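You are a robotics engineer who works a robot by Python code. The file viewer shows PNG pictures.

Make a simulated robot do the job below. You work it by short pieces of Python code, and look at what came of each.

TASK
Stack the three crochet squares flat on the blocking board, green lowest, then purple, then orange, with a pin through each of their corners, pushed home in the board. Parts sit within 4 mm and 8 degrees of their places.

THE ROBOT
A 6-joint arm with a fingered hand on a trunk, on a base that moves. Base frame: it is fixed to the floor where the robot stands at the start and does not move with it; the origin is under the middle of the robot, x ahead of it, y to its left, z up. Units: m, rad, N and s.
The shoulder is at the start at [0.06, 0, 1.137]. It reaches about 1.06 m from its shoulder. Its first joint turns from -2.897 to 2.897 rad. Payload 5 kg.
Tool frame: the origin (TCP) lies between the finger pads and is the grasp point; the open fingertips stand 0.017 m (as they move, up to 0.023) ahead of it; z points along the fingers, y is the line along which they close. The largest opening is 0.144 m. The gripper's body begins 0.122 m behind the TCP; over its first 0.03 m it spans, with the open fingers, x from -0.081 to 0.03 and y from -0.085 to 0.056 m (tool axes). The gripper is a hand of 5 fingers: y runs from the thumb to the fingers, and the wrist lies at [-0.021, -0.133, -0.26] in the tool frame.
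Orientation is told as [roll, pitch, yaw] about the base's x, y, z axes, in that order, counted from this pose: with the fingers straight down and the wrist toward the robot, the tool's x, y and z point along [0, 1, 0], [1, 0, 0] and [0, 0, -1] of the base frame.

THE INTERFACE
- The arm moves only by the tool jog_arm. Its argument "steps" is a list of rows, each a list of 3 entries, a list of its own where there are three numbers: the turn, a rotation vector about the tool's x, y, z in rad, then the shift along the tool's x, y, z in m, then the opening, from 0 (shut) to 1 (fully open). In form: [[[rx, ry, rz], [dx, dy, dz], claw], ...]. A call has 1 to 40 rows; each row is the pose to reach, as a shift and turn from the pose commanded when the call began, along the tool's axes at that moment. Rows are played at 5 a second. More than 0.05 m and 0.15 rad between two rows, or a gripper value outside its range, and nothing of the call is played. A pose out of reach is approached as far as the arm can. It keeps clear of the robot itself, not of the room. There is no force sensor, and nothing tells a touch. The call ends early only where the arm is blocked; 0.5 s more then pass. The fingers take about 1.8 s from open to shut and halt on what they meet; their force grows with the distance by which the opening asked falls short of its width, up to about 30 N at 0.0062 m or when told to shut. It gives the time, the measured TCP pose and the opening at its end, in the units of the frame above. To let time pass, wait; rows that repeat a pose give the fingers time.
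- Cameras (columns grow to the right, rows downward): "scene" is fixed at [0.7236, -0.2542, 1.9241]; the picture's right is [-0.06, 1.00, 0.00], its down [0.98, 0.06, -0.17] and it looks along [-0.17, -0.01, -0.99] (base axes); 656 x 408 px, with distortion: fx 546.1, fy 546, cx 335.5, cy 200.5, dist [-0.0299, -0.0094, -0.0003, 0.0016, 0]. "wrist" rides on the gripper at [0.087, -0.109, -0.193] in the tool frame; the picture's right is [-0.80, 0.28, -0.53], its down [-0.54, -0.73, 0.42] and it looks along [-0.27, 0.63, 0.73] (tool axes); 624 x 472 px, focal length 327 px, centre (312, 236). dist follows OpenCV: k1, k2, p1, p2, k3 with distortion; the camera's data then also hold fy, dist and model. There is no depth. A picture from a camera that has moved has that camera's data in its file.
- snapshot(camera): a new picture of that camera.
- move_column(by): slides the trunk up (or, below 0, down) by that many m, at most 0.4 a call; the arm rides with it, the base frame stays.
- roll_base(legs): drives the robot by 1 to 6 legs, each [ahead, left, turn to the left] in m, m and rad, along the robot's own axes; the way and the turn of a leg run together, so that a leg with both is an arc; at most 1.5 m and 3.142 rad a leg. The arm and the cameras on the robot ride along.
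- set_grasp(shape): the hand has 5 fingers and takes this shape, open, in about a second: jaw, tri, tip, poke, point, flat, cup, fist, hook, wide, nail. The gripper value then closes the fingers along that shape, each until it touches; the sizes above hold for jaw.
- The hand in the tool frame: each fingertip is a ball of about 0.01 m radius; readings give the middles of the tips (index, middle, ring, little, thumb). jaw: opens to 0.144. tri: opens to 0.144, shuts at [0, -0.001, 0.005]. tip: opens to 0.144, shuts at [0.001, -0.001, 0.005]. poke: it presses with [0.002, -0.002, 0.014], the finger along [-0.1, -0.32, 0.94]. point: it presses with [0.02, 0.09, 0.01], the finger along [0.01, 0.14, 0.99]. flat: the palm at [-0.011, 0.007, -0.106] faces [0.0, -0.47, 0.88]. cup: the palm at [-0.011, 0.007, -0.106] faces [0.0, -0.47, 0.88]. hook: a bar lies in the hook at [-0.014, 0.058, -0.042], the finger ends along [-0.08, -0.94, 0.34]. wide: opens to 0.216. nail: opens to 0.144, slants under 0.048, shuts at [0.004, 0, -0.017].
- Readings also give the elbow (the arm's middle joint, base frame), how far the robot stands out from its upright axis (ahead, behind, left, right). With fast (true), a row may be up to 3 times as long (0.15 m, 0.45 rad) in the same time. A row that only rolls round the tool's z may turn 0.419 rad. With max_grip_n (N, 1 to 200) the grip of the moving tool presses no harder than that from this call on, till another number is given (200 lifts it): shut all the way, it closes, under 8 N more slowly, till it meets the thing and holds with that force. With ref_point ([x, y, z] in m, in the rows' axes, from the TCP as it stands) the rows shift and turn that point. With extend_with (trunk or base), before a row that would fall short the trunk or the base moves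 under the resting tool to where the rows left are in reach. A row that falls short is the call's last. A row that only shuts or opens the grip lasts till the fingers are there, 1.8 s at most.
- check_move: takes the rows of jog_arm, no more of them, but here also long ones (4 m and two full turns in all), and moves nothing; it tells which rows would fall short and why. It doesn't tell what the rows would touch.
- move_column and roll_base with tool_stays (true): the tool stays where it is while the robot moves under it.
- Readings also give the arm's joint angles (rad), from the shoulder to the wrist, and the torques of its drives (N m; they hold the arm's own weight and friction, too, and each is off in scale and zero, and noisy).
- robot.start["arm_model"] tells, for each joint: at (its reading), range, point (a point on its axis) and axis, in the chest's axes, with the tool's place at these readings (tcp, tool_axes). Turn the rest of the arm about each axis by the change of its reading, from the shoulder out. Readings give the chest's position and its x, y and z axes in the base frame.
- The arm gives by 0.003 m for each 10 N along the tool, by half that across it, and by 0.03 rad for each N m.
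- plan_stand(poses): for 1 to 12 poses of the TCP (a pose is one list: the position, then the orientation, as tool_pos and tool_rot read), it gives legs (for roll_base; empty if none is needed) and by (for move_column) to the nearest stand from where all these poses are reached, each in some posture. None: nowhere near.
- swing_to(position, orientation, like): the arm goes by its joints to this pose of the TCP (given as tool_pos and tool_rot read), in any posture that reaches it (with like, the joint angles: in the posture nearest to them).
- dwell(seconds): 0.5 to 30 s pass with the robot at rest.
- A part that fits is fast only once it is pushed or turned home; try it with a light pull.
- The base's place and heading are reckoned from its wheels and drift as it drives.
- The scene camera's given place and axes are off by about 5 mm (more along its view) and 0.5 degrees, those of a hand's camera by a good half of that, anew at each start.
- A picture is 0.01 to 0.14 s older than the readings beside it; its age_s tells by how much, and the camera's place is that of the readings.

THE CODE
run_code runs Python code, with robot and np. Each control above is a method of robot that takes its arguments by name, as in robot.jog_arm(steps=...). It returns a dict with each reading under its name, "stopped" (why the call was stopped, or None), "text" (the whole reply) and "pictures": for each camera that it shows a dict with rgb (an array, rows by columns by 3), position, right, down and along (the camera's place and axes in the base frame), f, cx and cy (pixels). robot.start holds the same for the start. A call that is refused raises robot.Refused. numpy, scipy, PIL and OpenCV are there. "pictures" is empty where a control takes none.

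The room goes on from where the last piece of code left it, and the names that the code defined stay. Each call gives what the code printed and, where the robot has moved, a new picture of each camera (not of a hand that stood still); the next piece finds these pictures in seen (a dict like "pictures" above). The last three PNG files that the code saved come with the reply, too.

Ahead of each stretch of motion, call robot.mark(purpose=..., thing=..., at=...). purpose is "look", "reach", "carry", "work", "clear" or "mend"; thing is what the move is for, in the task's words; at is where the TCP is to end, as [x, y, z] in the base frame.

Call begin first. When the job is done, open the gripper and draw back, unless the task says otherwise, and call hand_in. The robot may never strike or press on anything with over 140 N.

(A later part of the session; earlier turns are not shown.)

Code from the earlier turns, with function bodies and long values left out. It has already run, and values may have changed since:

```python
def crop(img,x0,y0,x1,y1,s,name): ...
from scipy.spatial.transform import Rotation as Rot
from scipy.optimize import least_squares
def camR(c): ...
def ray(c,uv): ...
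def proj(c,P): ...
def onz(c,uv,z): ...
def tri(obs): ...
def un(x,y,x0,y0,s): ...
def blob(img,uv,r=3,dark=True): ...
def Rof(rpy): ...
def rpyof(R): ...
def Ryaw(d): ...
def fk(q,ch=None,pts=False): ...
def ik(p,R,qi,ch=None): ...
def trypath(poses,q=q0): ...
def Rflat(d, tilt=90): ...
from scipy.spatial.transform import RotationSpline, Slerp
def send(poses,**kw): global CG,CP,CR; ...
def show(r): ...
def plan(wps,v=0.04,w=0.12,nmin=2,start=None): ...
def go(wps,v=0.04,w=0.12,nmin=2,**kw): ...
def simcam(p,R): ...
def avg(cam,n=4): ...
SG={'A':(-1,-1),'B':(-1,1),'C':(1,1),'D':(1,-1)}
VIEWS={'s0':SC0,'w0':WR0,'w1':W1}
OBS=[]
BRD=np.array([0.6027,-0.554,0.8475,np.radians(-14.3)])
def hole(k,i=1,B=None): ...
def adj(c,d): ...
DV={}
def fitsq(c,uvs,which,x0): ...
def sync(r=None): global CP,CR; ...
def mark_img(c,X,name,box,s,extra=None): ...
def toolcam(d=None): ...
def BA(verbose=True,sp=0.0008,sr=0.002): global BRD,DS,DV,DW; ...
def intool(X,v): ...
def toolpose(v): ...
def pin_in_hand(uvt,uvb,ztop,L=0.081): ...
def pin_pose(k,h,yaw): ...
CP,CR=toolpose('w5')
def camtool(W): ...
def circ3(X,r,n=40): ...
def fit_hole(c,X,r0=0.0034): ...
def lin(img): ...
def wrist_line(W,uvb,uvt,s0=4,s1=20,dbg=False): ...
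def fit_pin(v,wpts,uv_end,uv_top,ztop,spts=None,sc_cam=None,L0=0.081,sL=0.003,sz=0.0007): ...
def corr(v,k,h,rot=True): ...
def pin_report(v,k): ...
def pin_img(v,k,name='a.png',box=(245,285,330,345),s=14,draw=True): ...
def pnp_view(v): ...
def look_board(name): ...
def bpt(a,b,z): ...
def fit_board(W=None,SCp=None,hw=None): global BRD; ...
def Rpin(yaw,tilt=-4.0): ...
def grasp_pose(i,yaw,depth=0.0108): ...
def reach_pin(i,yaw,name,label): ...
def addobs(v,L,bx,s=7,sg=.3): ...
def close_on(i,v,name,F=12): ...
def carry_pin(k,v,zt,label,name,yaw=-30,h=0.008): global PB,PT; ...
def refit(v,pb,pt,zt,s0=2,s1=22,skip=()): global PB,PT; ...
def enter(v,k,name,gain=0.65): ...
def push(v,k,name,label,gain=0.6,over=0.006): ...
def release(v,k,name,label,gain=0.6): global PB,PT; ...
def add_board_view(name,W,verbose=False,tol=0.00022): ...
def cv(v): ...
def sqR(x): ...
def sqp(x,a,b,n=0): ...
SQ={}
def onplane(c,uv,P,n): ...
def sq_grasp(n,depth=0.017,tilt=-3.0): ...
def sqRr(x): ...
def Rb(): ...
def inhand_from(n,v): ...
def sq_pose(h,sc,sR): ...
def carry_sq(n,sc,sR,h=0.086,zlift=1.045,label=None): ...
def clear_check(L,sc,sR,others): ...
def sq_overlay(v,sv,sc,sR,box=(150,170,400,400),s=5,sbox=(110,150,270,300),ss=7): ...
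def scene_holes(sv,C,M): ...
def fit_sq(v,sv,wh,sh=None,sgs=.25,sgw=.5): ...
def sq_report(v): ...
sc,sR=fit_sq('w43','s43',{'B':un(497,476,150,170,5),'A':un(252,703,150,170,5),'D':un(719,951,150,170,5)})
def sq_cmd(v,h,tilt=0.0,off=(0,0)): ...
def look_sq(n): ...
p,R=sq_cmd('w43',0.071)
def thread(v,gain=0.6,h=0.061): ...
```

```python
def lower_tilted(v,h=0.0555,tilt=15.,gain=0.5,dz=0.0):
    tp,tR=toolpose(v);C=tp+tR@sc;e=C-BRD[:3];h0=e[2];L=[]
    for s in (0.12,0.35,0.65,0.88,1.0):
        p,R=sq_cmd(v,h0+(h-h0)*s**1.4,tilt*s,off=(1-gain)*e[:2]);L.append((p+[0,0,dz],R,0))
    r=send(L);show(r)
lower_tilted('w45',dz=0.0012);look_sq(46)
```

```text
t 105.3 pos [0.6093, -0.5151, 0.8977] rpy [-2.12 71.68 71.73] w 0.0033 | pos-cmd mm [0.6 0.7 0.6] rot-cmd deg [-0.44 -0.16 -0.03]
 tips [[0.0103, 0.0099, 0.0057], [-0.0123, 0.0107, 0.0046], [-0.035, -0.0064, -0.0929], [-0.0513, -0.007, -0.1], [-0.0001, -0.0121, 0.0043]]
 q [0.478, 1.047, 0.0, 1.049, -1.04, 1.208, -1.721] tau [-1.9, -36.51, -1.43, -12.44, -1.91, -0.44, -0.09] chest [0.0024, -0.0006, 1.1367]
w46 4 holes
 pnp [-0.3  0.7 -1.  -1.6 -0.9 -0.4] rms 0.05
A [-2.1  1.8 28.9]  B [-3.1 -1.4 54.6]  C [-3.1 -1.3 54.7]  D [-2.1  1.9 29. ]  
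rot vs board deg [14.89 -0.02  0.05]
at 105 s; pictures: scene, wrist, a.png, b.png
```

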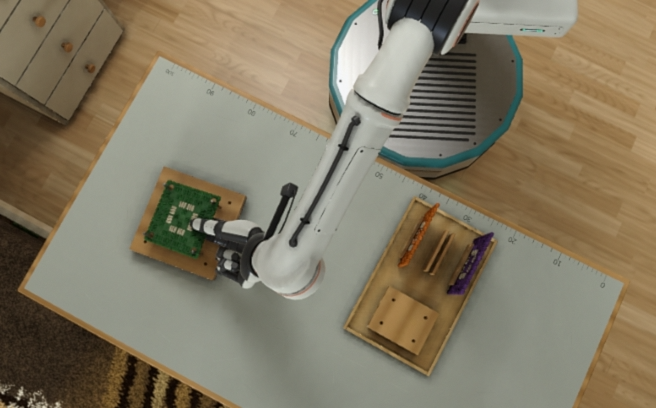

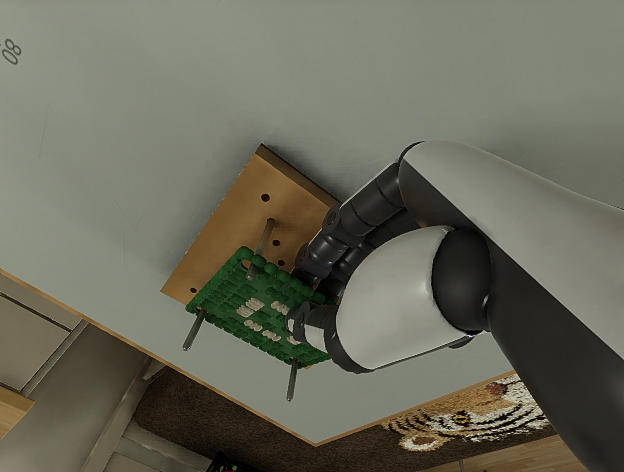

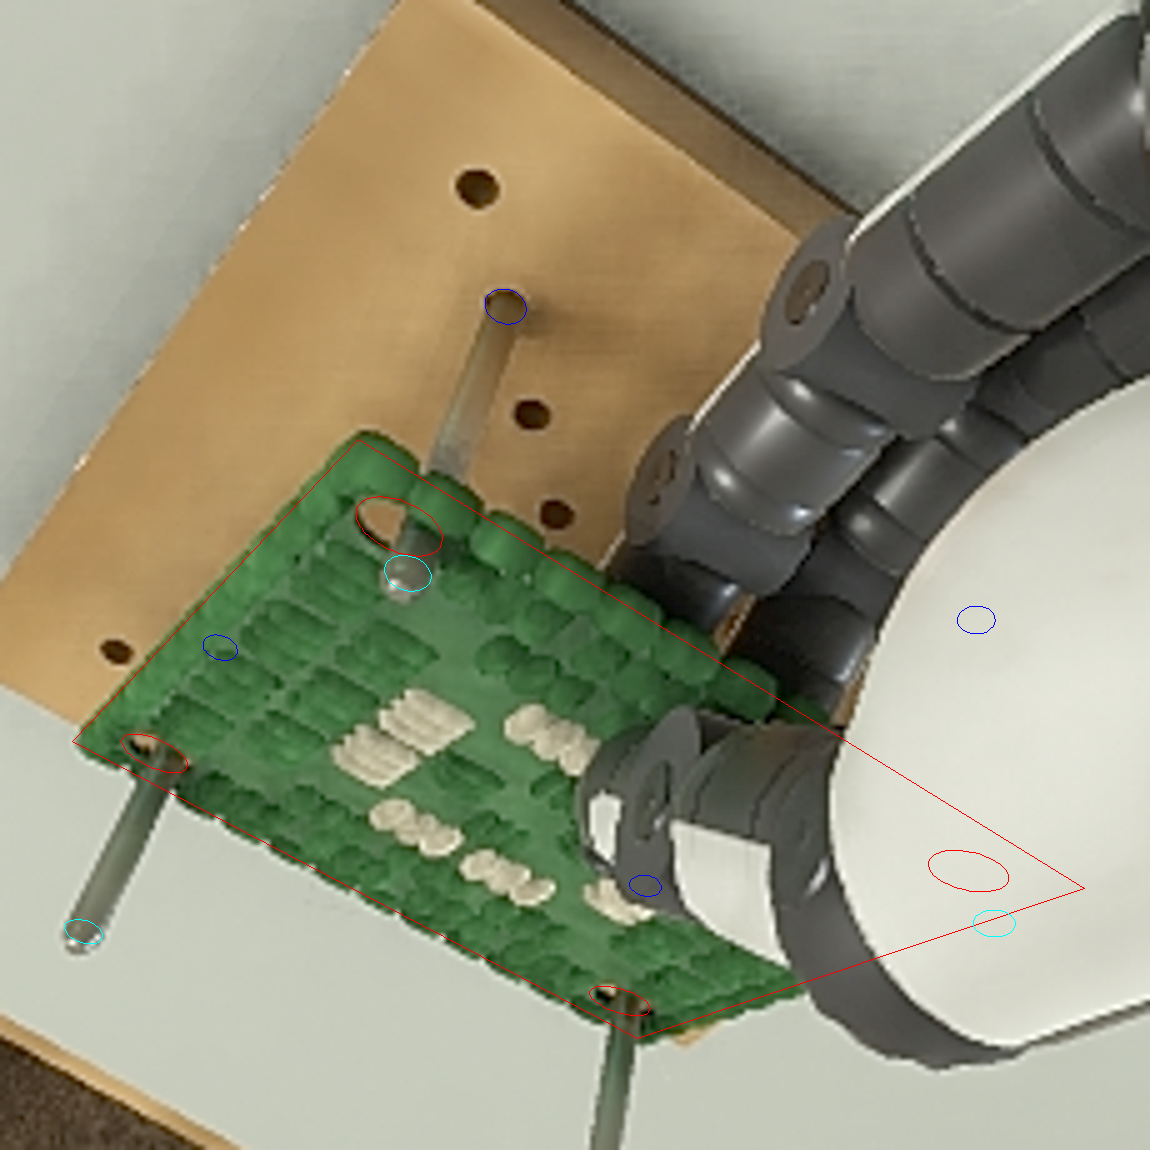

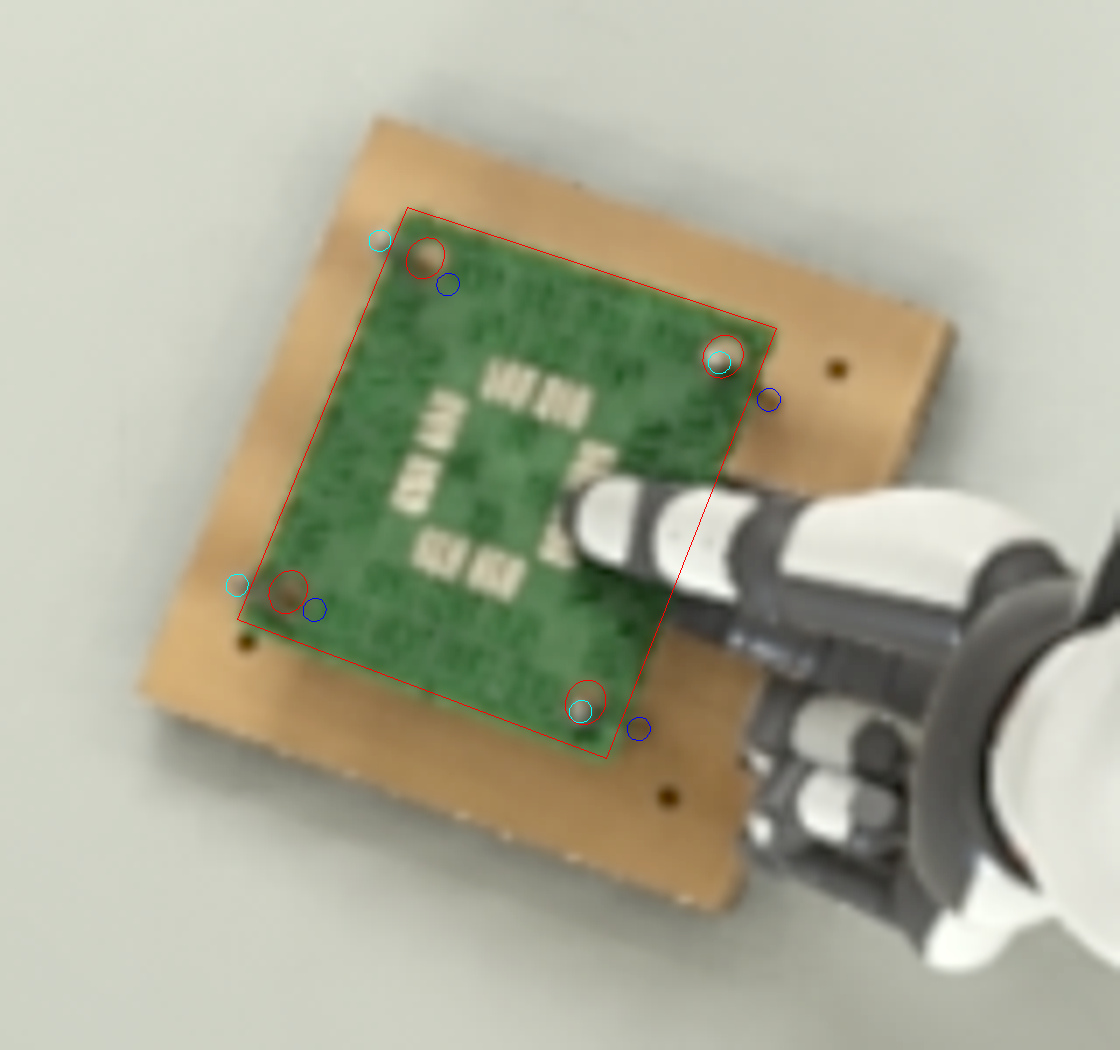

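```python
def let_go(v,n,gain=0.6):
    tp,tR=toolpose(v);e=tp+tR@sc-BRD[:3];by=Rb()[:,1]
    p=CP-gain*np.array([e[0],e[1],0])+[0,0,.001];q=p+by*0.05+[0,0,.004]
    robot.mark(purpose="clear",thing=n+" square",at=q.tolist())
    L=[(p,CR,0),(p,CR,0.09),(p+by*.005,CR,0.10),(p+by*.016,CR,0.12),(p+by*.032+[0,0,.001],CR,0.14),(p+by*.045+[0,0,.003],CR,0.15),(q,CR,0.15)]
    r=send(L);show(r)
let_go('w46','green')
def look_stack(n,top):
    global sc,sR
    v='w%d'%n;s='s%d'%n
    W=avg('wrist',5);add_board_view(v,W,tol=.00025);DV[v]=np.zeros(6)
    if any(o[0]==v for o in OBS): pnp_view(v)
    VIEWS[s]=avg('scene',8);tp,tR=toolpose(v)
    sq_overlay(v,s,tR.T@(BRD[:3]+[0,0,top]-tp),tR.T@Rb(),box=(150,150,400,410),s=5)
look_stack(47,0.003)
```

```text
t 107.8 pos [0.6261, -0.4682, 0.9028] rpy [-2.18 71.68 71.79] w 0.0217 | pos-cmd mm [ 1.4 -0.1  0.7] rot-cmd deg [-0.45 -0.18  0.08]
 tips [[0.0125, 0.0206, 0.0058], [-0.0121, 0.0213, 0.005], [-0.0355, -0.0096, -0.0797], [-0.0504, -0.011, -0.0882], [0.0008, -0.0217, 0.004]]
 q [0.407, 1.023, 0.0, 1.084, -1.049, 1.246, -1.674] tau [-1.35, -34.66, -2.0, -12.71, -1.87, -0.33, -0.26] chest [0.0025, -0.0003, 1.1367]
w47 1 holes
 pnp [-0.1  0.2 -0.  -0.3 -0.2 -0.1] rms 0.01
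at 108 s; pictures: scene, wrist, a.png, b.png
```

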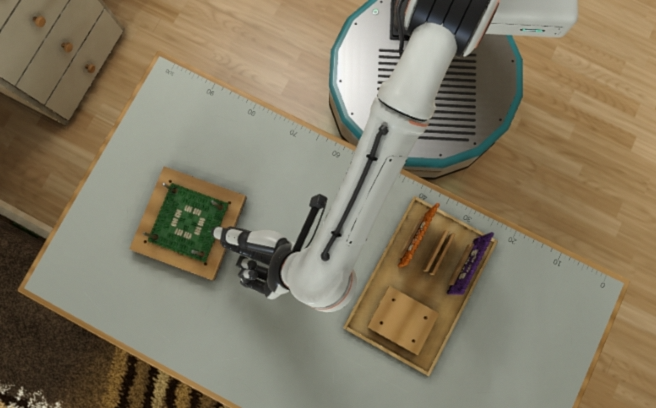

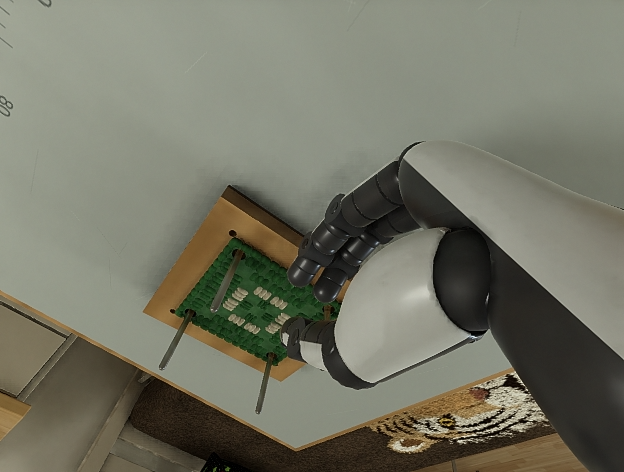

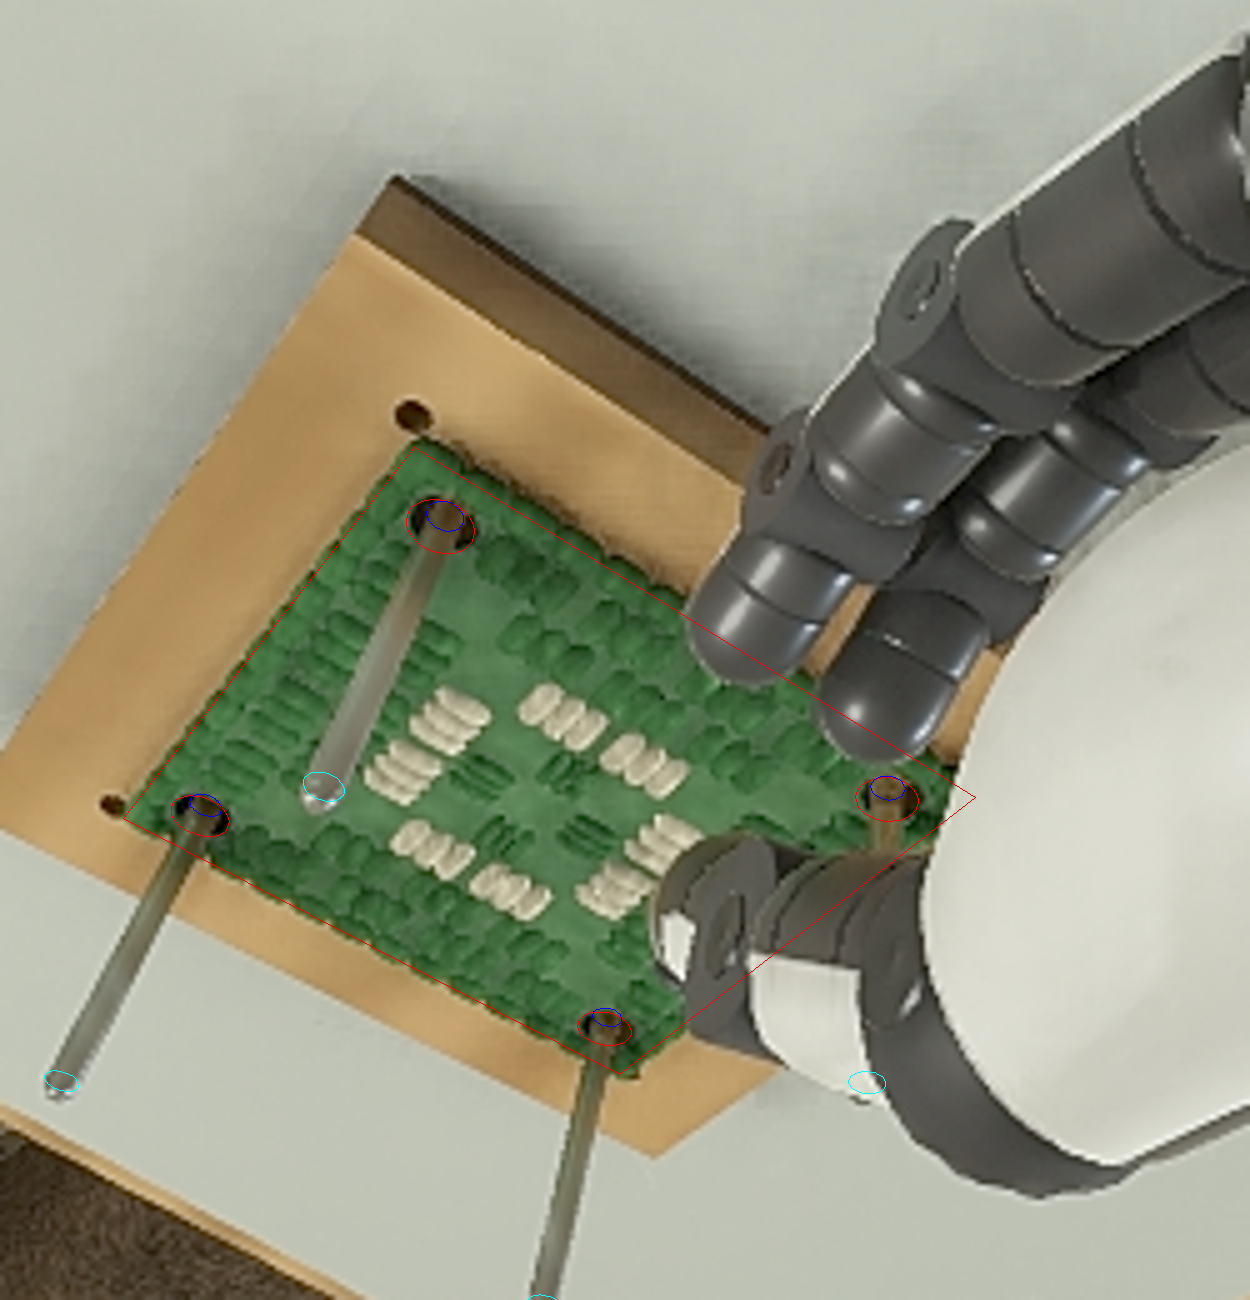

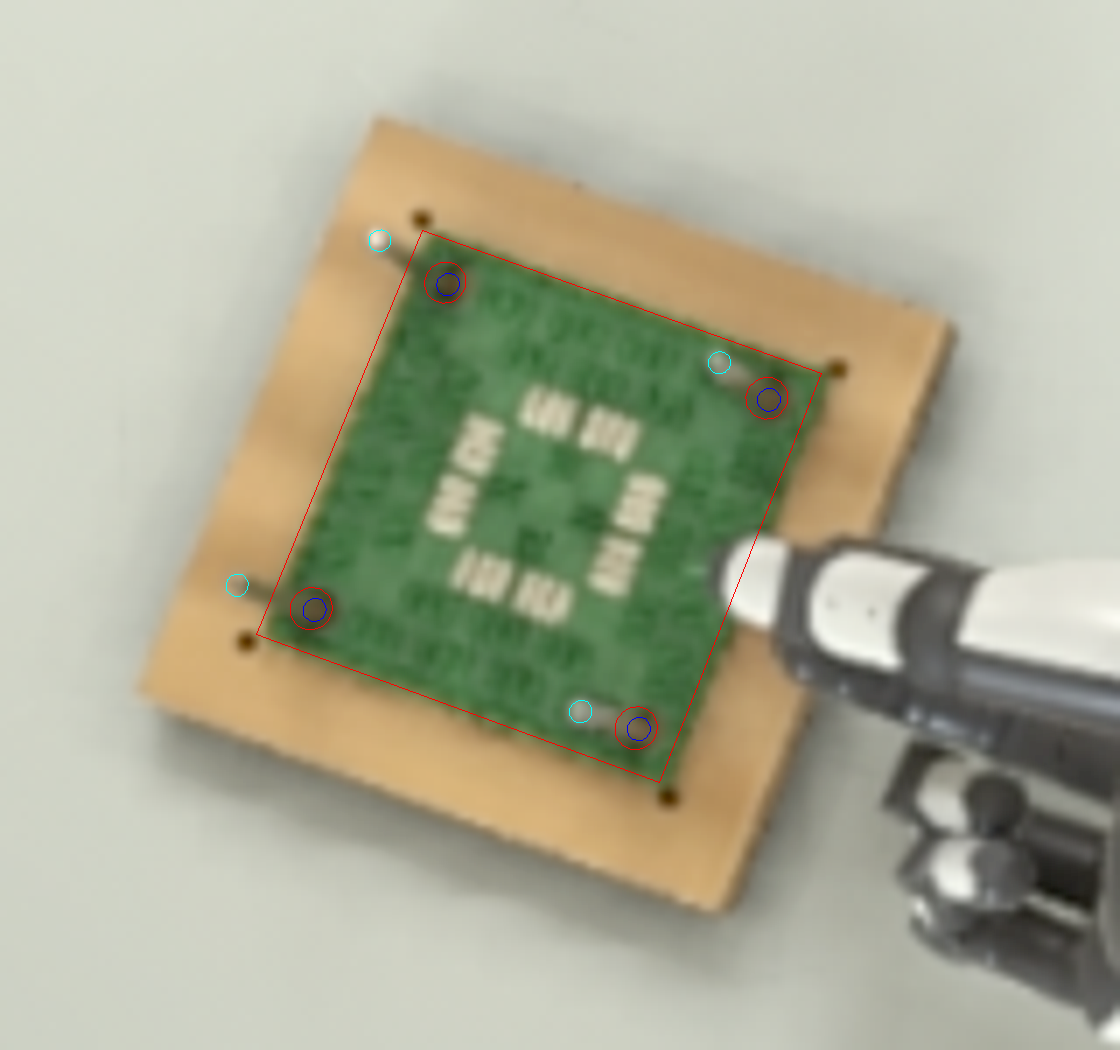

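```python
HANDP=np.array([[x,y,z] for x in (.03,0,-.04,-.08) for y,z in ((.065,-.035),(.06,-.08),(.058,-.12),(.03,-.184),(-.06,-.26))]+[[x,y,z] for x in (.02,-.02) for y,z in ((.03,.012),(-.03,.012),(.05,-.005))])
def hand_clear(L,others):
    m=[]
    for pp,RR,_ in L:
        P=HANDP@RR.T+pp;d=[np.linalg.norm(np.maximum(np.abs((P-SQ[o][:3])@sqRr(SQ[o]))-[.062,.062,.003],0),axis=1).min() for o in others]
        m.append(min(d))
    return (np.array(m)*1e3).round(0)
def reach_sq(n,others,name):
    p,R=sq_grasp(n);p=p-OFFG
    sl=Slerp([0,1],Rot.from_matrix([CR,R]));Rs=lambda s:sl(s).as_matrix()
    hv=p+[0,0,.036];a=CP+(hv-CP)*.16;a[2]=CP[2]+.05;b=CP+(hv-CP)*.55;b[2]=1.0;c=hv+[-.002,-.03,.02]
    L=plan([(a,Rs(.22),.15),(b,Rs(.75),.15),(c,R,.15),(hv,R,.15)])
    cl=hand_clear(L,others);print(len(L),cl);assert cl.min()>10
    robot.mark(purpose="reach",thing=n+" square",at=p.tolist())
    r=send(L);show(r)
    W=avg('wrist',5);VIEWS[name]=W;DV[name]=np.zeros(6)
    mark_img(cv(name),[sqp(SQ[k],a,b) for k in others for a in (-.0575,-.05,0,.05,.0575) for b in (.0585,.05,-.05)],'a.png',(120,170,420,472),4)
    print('true-cmd',(toolpose(name)[0]-CP)*1e3,'grasp point in tool',intool(sqp(SQ[n],0,.045),name))
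OFFG=np.array([0.0008,0.001,0.0])
reach_sq('purple',['orange','purple'],'w48')
```

```text
16 [140. 123. 120. 115. 107. 102.  87.  71.  60.  44.  32.  43.  36.  34.  27.  29.]
t 112.1 pos [0.6521, -0.005, 0.9728] rpy [-0.11 -2.92 64.52] w 0.0218 | pos-cmd mm [-2.3  2.5 -1.2] rot-cmd deg [-0.12 -0.07 -0.38]
 tips [[0.0125, 0.0206, 0.0058], [-0.0121, 0.0213, 0.005], [-0.0344, -0.0102, -0.0781], [-0.0504, -0.011, -0.0882], [0.0008, -0.0217, 0.004]]
 q [0.264, 0.506, 0.0, 1.669, 0.518, 1.183, -2.199] tau [-1.87, -25.54, -2.21, -12.72, 1.78, 1.21, -0.11] chest [0.0014, -0.0007, 1.1367]
true-cmd [-1.4179 -0.2574 -1.9706] grasp point in tool [-0.0014  0.0002  0.0386]
at 112 s; pictures: scene, wrist, a.png
```

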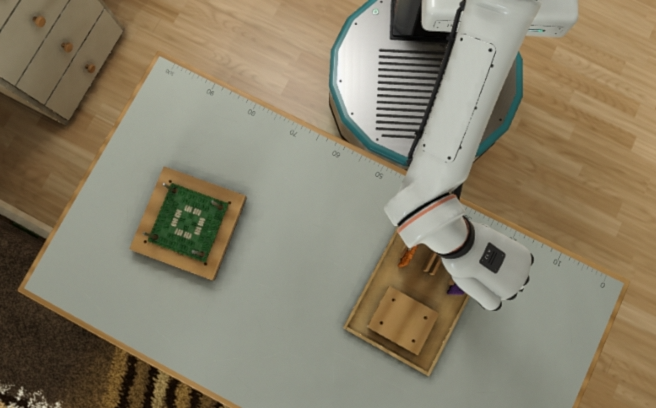

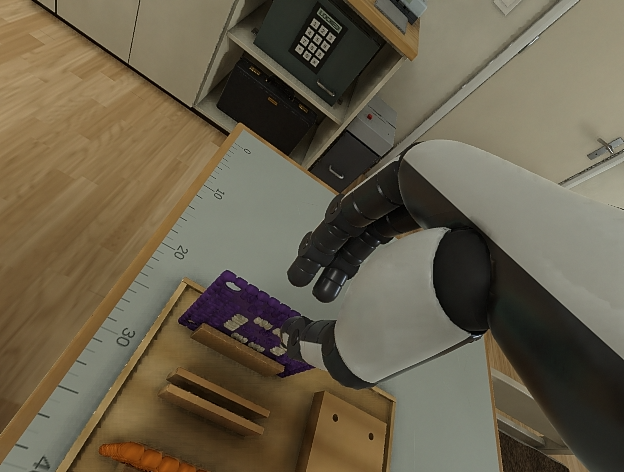

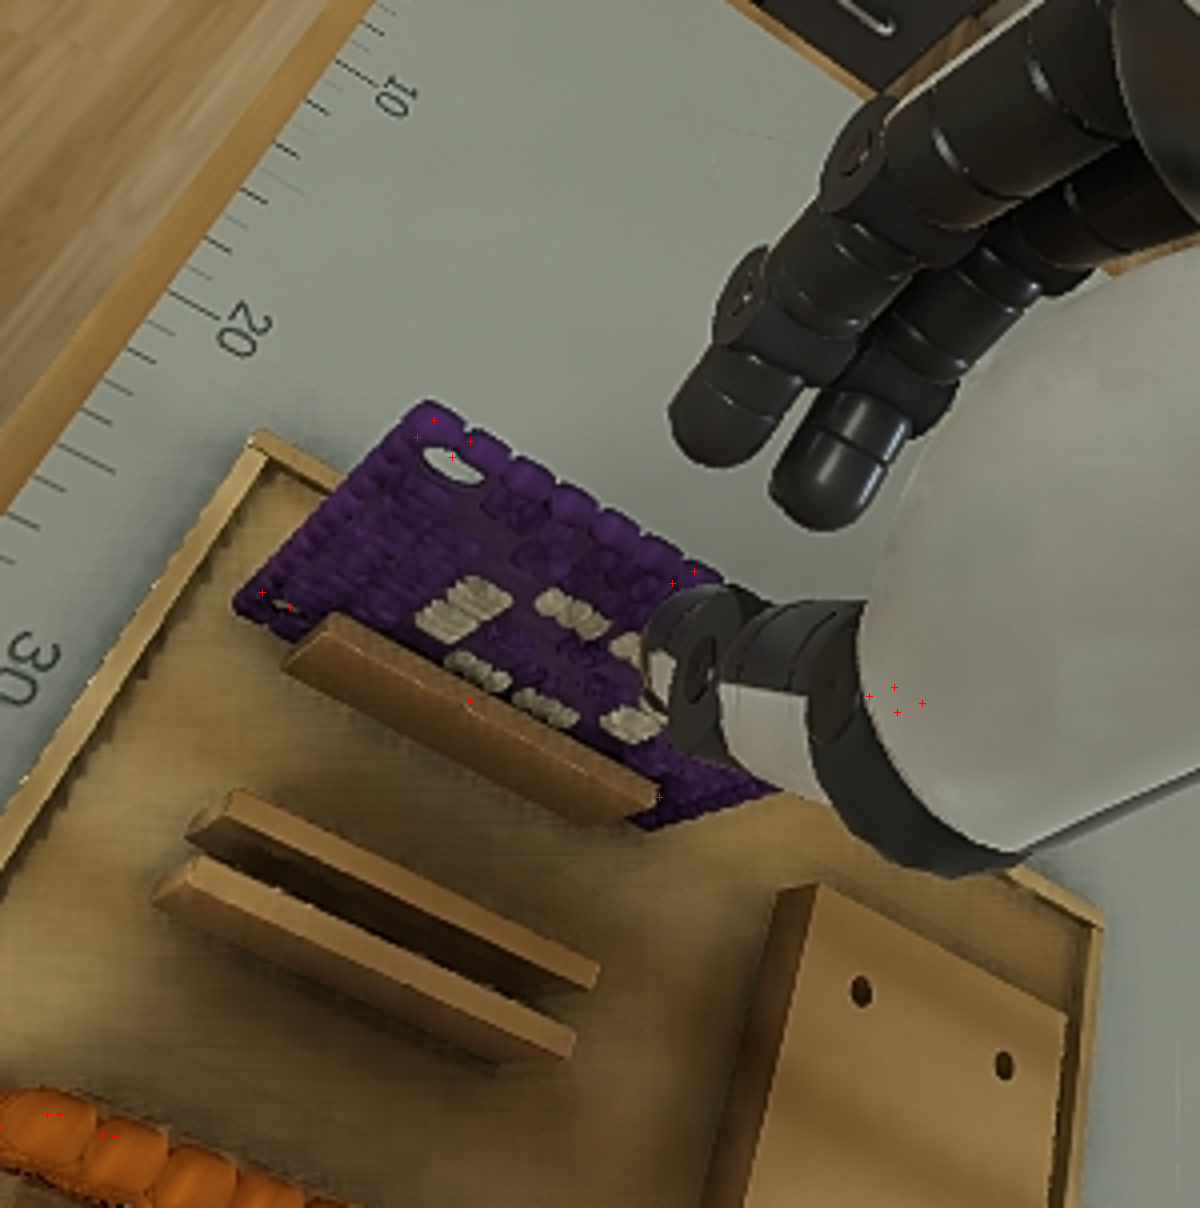

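```python
def grip_sq(n,v,name,gain=0.5):
    tp,tR=toolpose(v);p,R=sq_grasp(n)
    e=(tp-CP-OFFG);p=p-OFFG-gain*e*[1,1,0]
    L=plan([(p+[0,0,.02],R,0.135),(p,R,0.12)],v=0.013)+[(p,R,0),(p,R,0)]
    r=send(L,max_grip_n=20);show(r)
    W=avg('wrist',5);VIEWS[name]=W;DV[name]=np.zeros(6)
    mark_img(cv(name),[sqp(SQ[n],a,b) for a in (-.0575,-.05,0,.05,.0575) for b in (.0585,.05,-.05)],'a.png',(170,180,420,400),5)
addobs('w48',[('b3',(861,991)),('b4',(1004,1066)),('ph',(453,462))],(120,170),4,.4)
print('true-cmd',(toolpose('w48')[0]-CP)*1e3)
grip_sq('purple','w48','w49')
```

```text
pnp [-0.2 -0.   1.5  2.8 -1.8  0.6] rms 0.27
true-cmd [-1.243   1.1786 -3.1839]
t 114.7 pos [0.6563, -0.0068, 0.9375] rpy [-0.11 -2.92 64.52] w 0.0017 | pos-cmd mm [ 0.9  0.8 -0.5] rot-cmd deg [-0.12 -0.07 -0.38]
 tips [[0.0117, 0.0096, 0.0052], [-0.0127, 0.0097, 0.0062], [-0.0349, -0.0101, -0.0849], [-0.0508, -0.0101, -0.0943], [0.0001, -0.0131, 0.0048]]
 q [0.262, 0.567, 0.0, 1.674, 0.567, 1.131, -2.241] tau [-1.83, -28.09, -2.13, -11.77, 1.74, 1.22, 0.01] chest [0.0014, -0.0007, 1.1367]
at 115 s; pictures: scene, wrist, a.png
```

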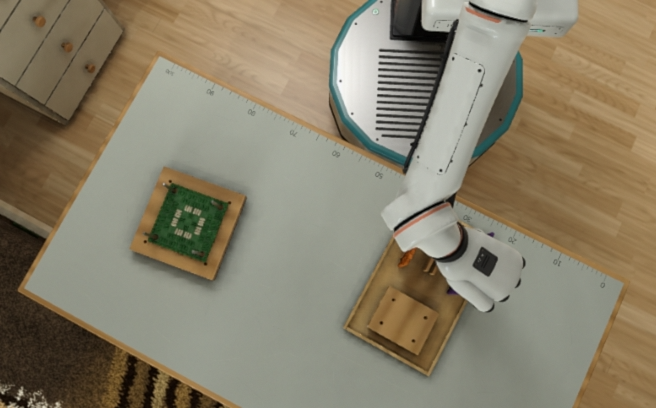

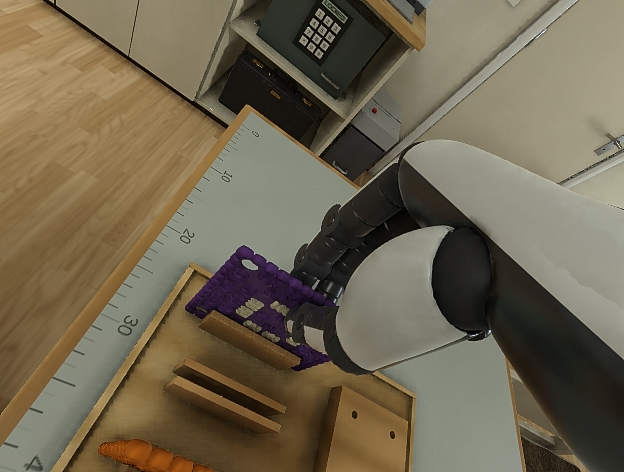

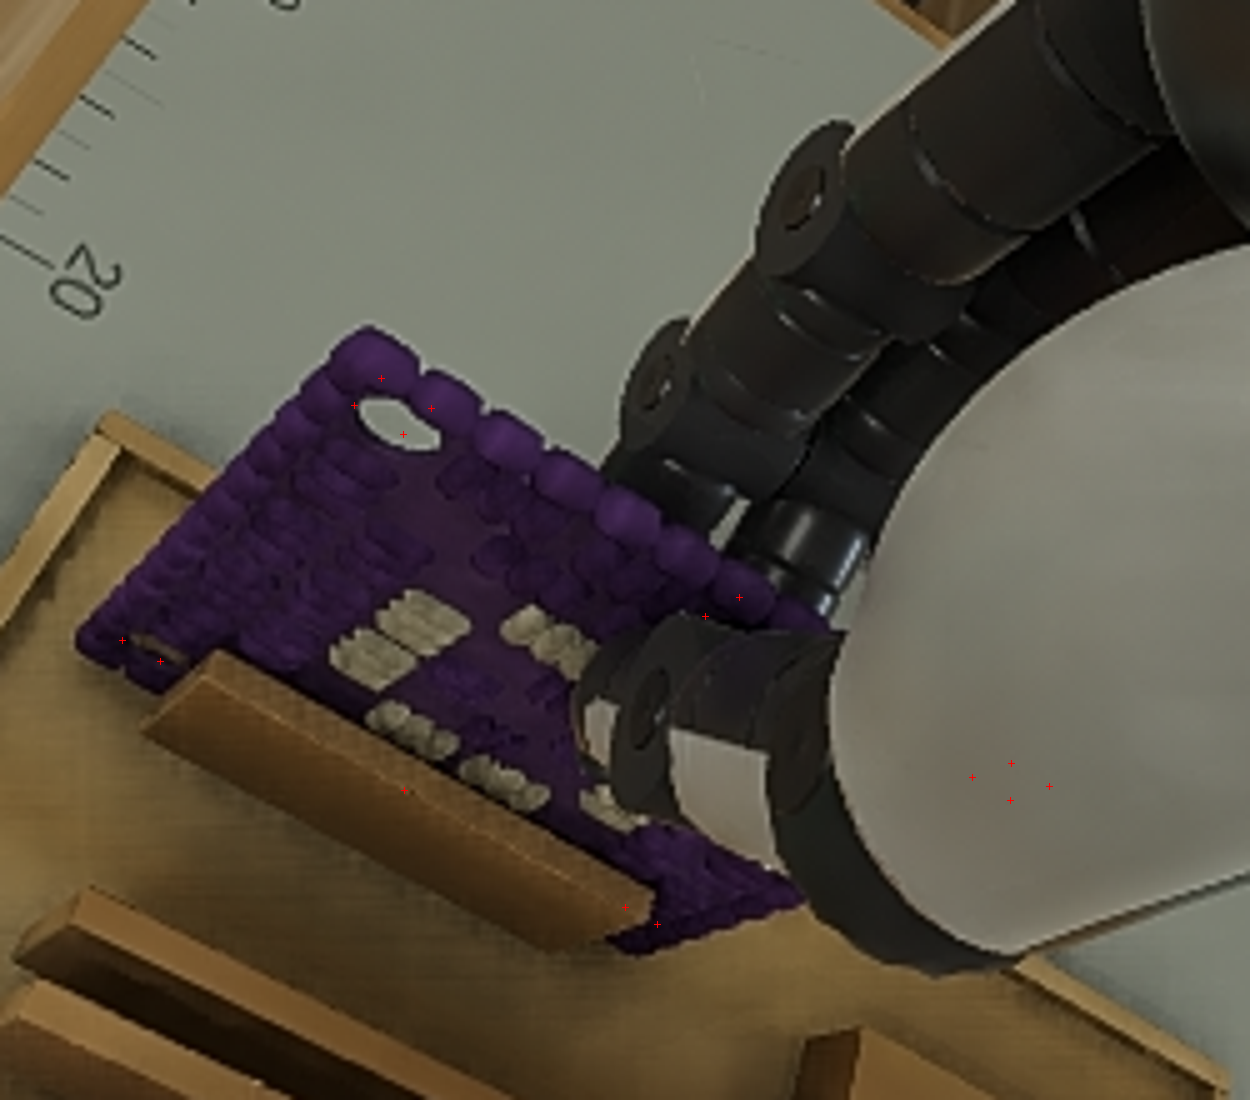

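```python
scG,sRG=sc.copy(),sR.copy()
OFFS=np.array([0.0005,0.0005,0.0005])
L=carry_sq('purple',sc,sR,h=0.077,zlift=1.035)
def min_clear(L,others):
    g=np.array([[a,b,0] for a in np.linspace(-.062,.062,9) for b in np.linspace(-.062,.062,25)])@sR.T+sc
    do=[];dp=[]
    for pp,RR,_ in L:
        P=g@RR.T+pp
        do.append(min([np.linalg.norm(np.maximum(np.abs((P-SQ[o][:3])@sqRr(SQ[o]))-[.062,.062,.003],0),axis=1).min() for o in others]+[1]))
        dp.append(min(np.linalg.norm(np.c_[(P-hole(k))[:,:2],np.maximum(P[:,2]-BRD[2]-.066,0)],axis=1).min() for k in 'ABCD'))
    print((np.array(do)*1e3).round(0),(np.array(dp)*1e3).round(0));return min(do),min(dp)
a,b=min_clear(L,['orange']);hc=hand_clear(L,['orange']);print(hc)
if a>0.018 and b>0.009 and hc.min()>20:
    r=send(L);show(r);look_sq(50)
```

```text
24 rows, ik err 0.0000 [ 0.41  1.1   0.    1.05 -1.37  1.31 -1.53]
[105. 105. 105. 105. 104. 100.  85.  58.  31.  15.  31.  63.  90. 111. 124. 143. 168. 197. 227. 259. 292. 326. 354. 363.] [487. 487. 487. 487. 485. 482. 469. 445. 418. 390. 356. 318. 279. 239. 201. 167. 136. 105.  79.  64.  56.  41.  20.  11.]
[ 77.  77.  77.  78.  80.  97. 112. 116. 117. 115.  96.  79.  69.  63.  59.  67.  67.  80.  82.  96. 123. 122. 128. 132.]
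at 115 s; pictures: none, as the robot has not moved
```

```python
L=carry_sq('purple',sc,sR,h=0.077,zlift=1.046)
a,b=min_clear(L,['orange'])
assert a>0.018 and b>0.009
r=send(L);show(r);look_sq(50)
```

```text
25 rows, ik err 0.0000 [ 0.41  1.1   0.    1.05 -1.37  1.31 -1.53]
[105. 105. 105. 105. 104. 101.  92.  70.  45.  27.  31.  54.  84. 109. 126. 139. 157. 181. 207. 236. 265. 296. 327. 355. 363.] [487. 487. 487. 487. 486. 483. 476. 456. 431. 405. 374. 340. 303. 265. 228. 193. 163. 133. 105.  81.  68.  57.  41.  19.  11.]
t 120.6 pos [0.6076, -0.513, 0.918] rpy [-10.83  86.86  62.62] w 0.0018 | pos-cmd mm [-2.2  1.6 -2.8] rot-cmd deg [-0.18 -0.01 -0.21]
 tips [[0.0117, 0.0096, 0.0052], [-0.0134, 0.0094, 0.0053], [-0.0362, -0.0067, -0.0934], [-0.0524, -0.0073, -0.1014], [0.0001, -0.0131, 0.0048]]
 q [0.408, 1.093, 0.0, 1.072, -1.374, 1.311, -1.511] tau [-2.17, -35.99, -2.12, -12.15, -2.34, -0.04, -0.15] chest [0.0014, 0.0004, 1.1363]
w50 1 holes
 pnp [ 0.   0.8  0.1 -1.2  0.1 -0.1] rms 0.01
A [-3.4  1.2 75.6]  B [-2.9  1.  75.1]  C [-3.   0.5 75.3]  D [-3.5  0.7 75.8]  
rot vs board deg [-0.29 -0.15 -0.3 ]
at 121 s; pictures: scene, wrist, a.png, b.png
```

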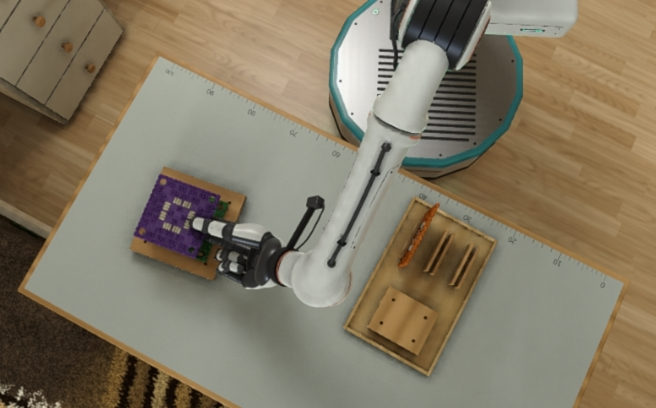

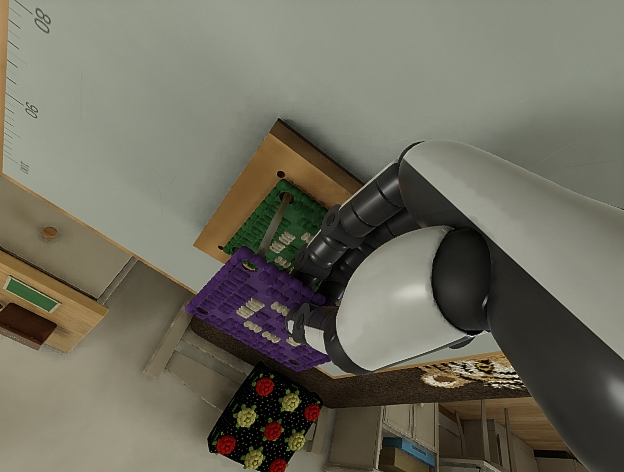

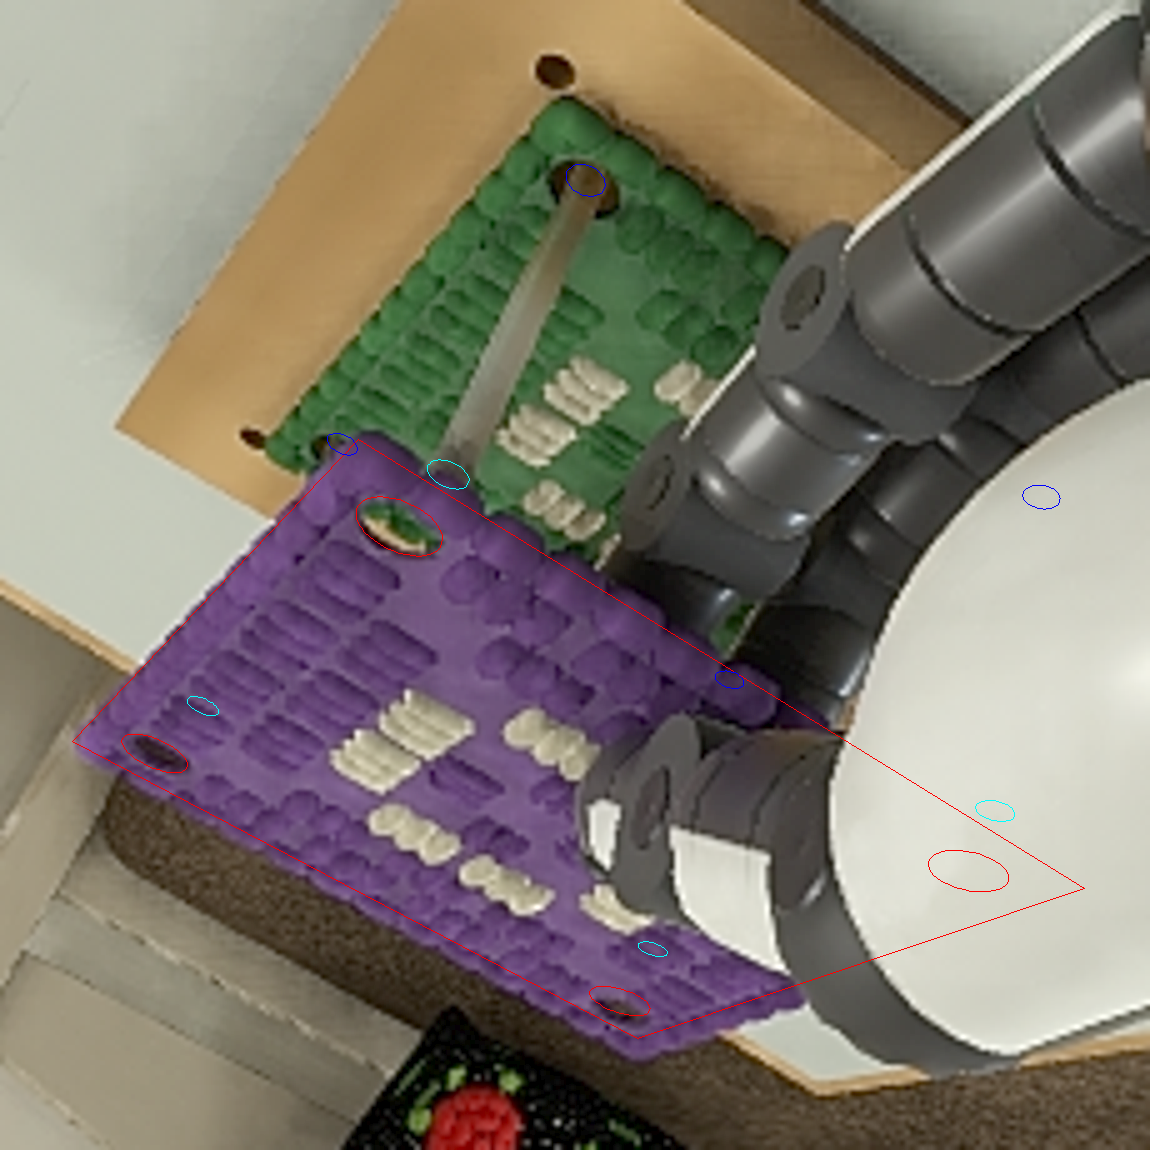

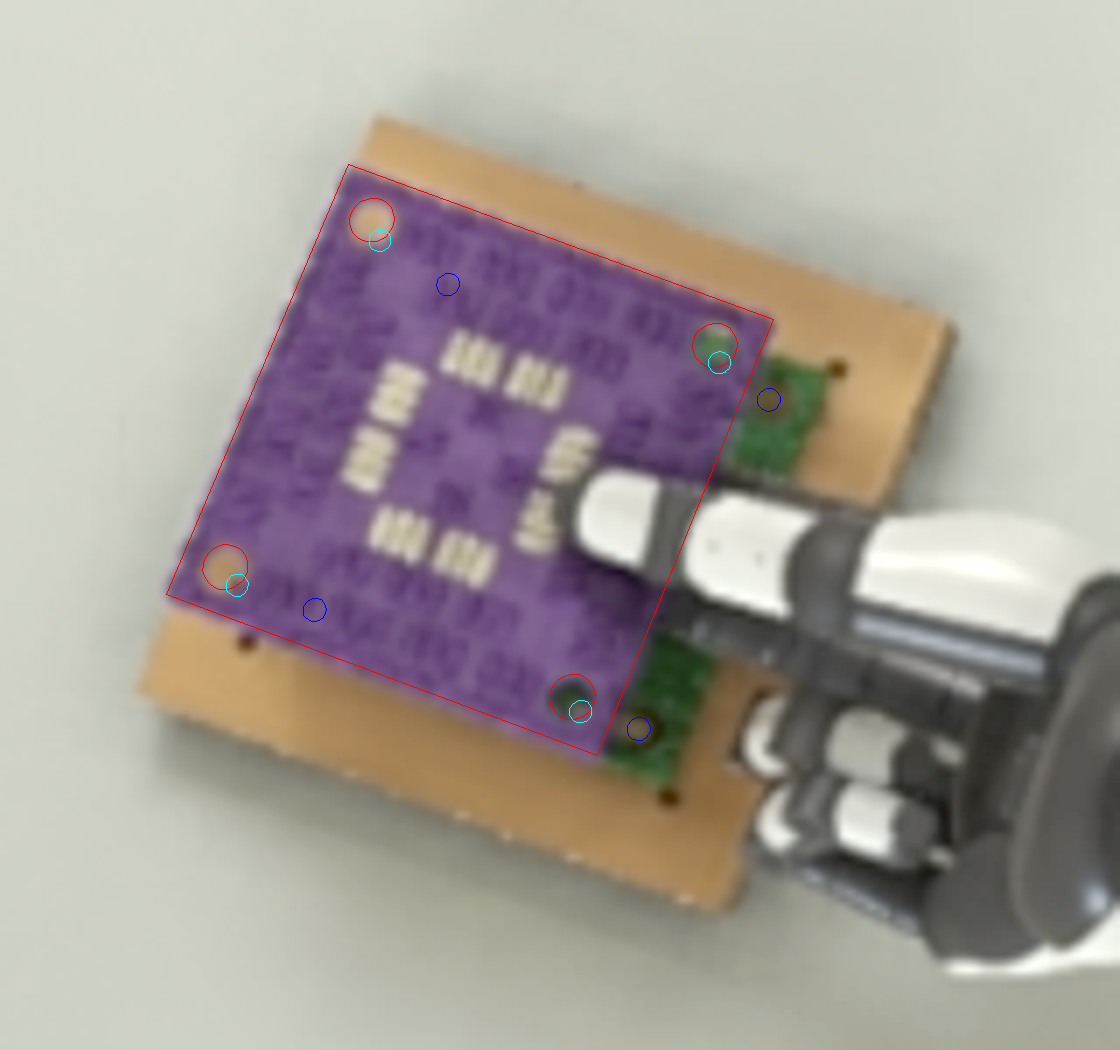

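```python
OBS.append(('w50',('A',0),un(252,437,170,160,5),.4));pnp_view('w50')
sc,sR=fit_sq('w50','s50',{'B':un(399,528,170,160,5),'A':un(156,755,170,160,5),'D':un(621,1008,170,160,5)},sh={k:un(*p,110,150,7) for k,p in dict(A=(372,220),D=(224,568),B=(714,346),C=(571,699)).items()},sgs=.35);sq_report('w50')
def approach(v,h=0.0705,gain=0.65):
    tp,tR=toolpose(v);e=tp+tR@sc-BRD[:3]
    p,R=sq_cmd(v,h,0,off=(1-gain)*e[:2])
    R=Slerp([0,1],Rot.from_matrix([CR,R]))(0.8).as_matrix()
    r=go([(p,R,0)],v=0.004,nmin=2)
approach('w50');look_sq(51)
```

```text
pnp [ 0.   0.8  0.1 -1.4  0.2 -0.3] rms 0.04
shift [  0.2  -0.    0.6  -2.9 -10.4   2. ] res [-0.3  0.5 -0.   0.1  0.2 -0.1  0.3 -0.7  0.3  0.2  0.   0.  -0.4 -0.1]
A [-3.   1.1 75.7]  B [-2.7  1.  75.2]  C [-2.8  0.7 76.5]  D [-3.1  0.8 77. ]  
rot vs board deg [-0.28 -0.77 -0.17]
t 121.3 pos [0.6099, -0.5135, 0.9146] rpy [-0.8  86.86 72.54] w 0.0018 | pos-cmd mm [-1.7  1.6 -0.8] rot-cmd deg [-0.36 -0.03 -0.44]
 tips [[0.0117, 0.0096, 0.0052], [-0.0134, 0.0094, 0.0053], [-0.0362, -0.0067, -0.0934], [-0.0524, -0.0073, -0.1014], [0.0001, -0.0131, 0.0048]]
 q [0.407, 1.114, 0.0, 1.044, -1.374, 1.326, -1.529] tau [-1.34, -36.16, -2.08, -12.29, -2.5, -0.06, -0.18] chest [0.0015, 0.0003, 1.1363]
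w51 2 holes
 pnp [-0.1  0.5  0.  -0.7 -0.5  0.2] rms 0.02
A [-0.7  1.6 72.2]  B [-0.1  1.5 71.8]  C [-0.3  0.9 72.2]  D [-0.9  1.1 72.6]  
rot vs board deg [-0.27 -0.23 -0.34]
at 121 s; pictures: scene, wrist, a.png, b.png
```

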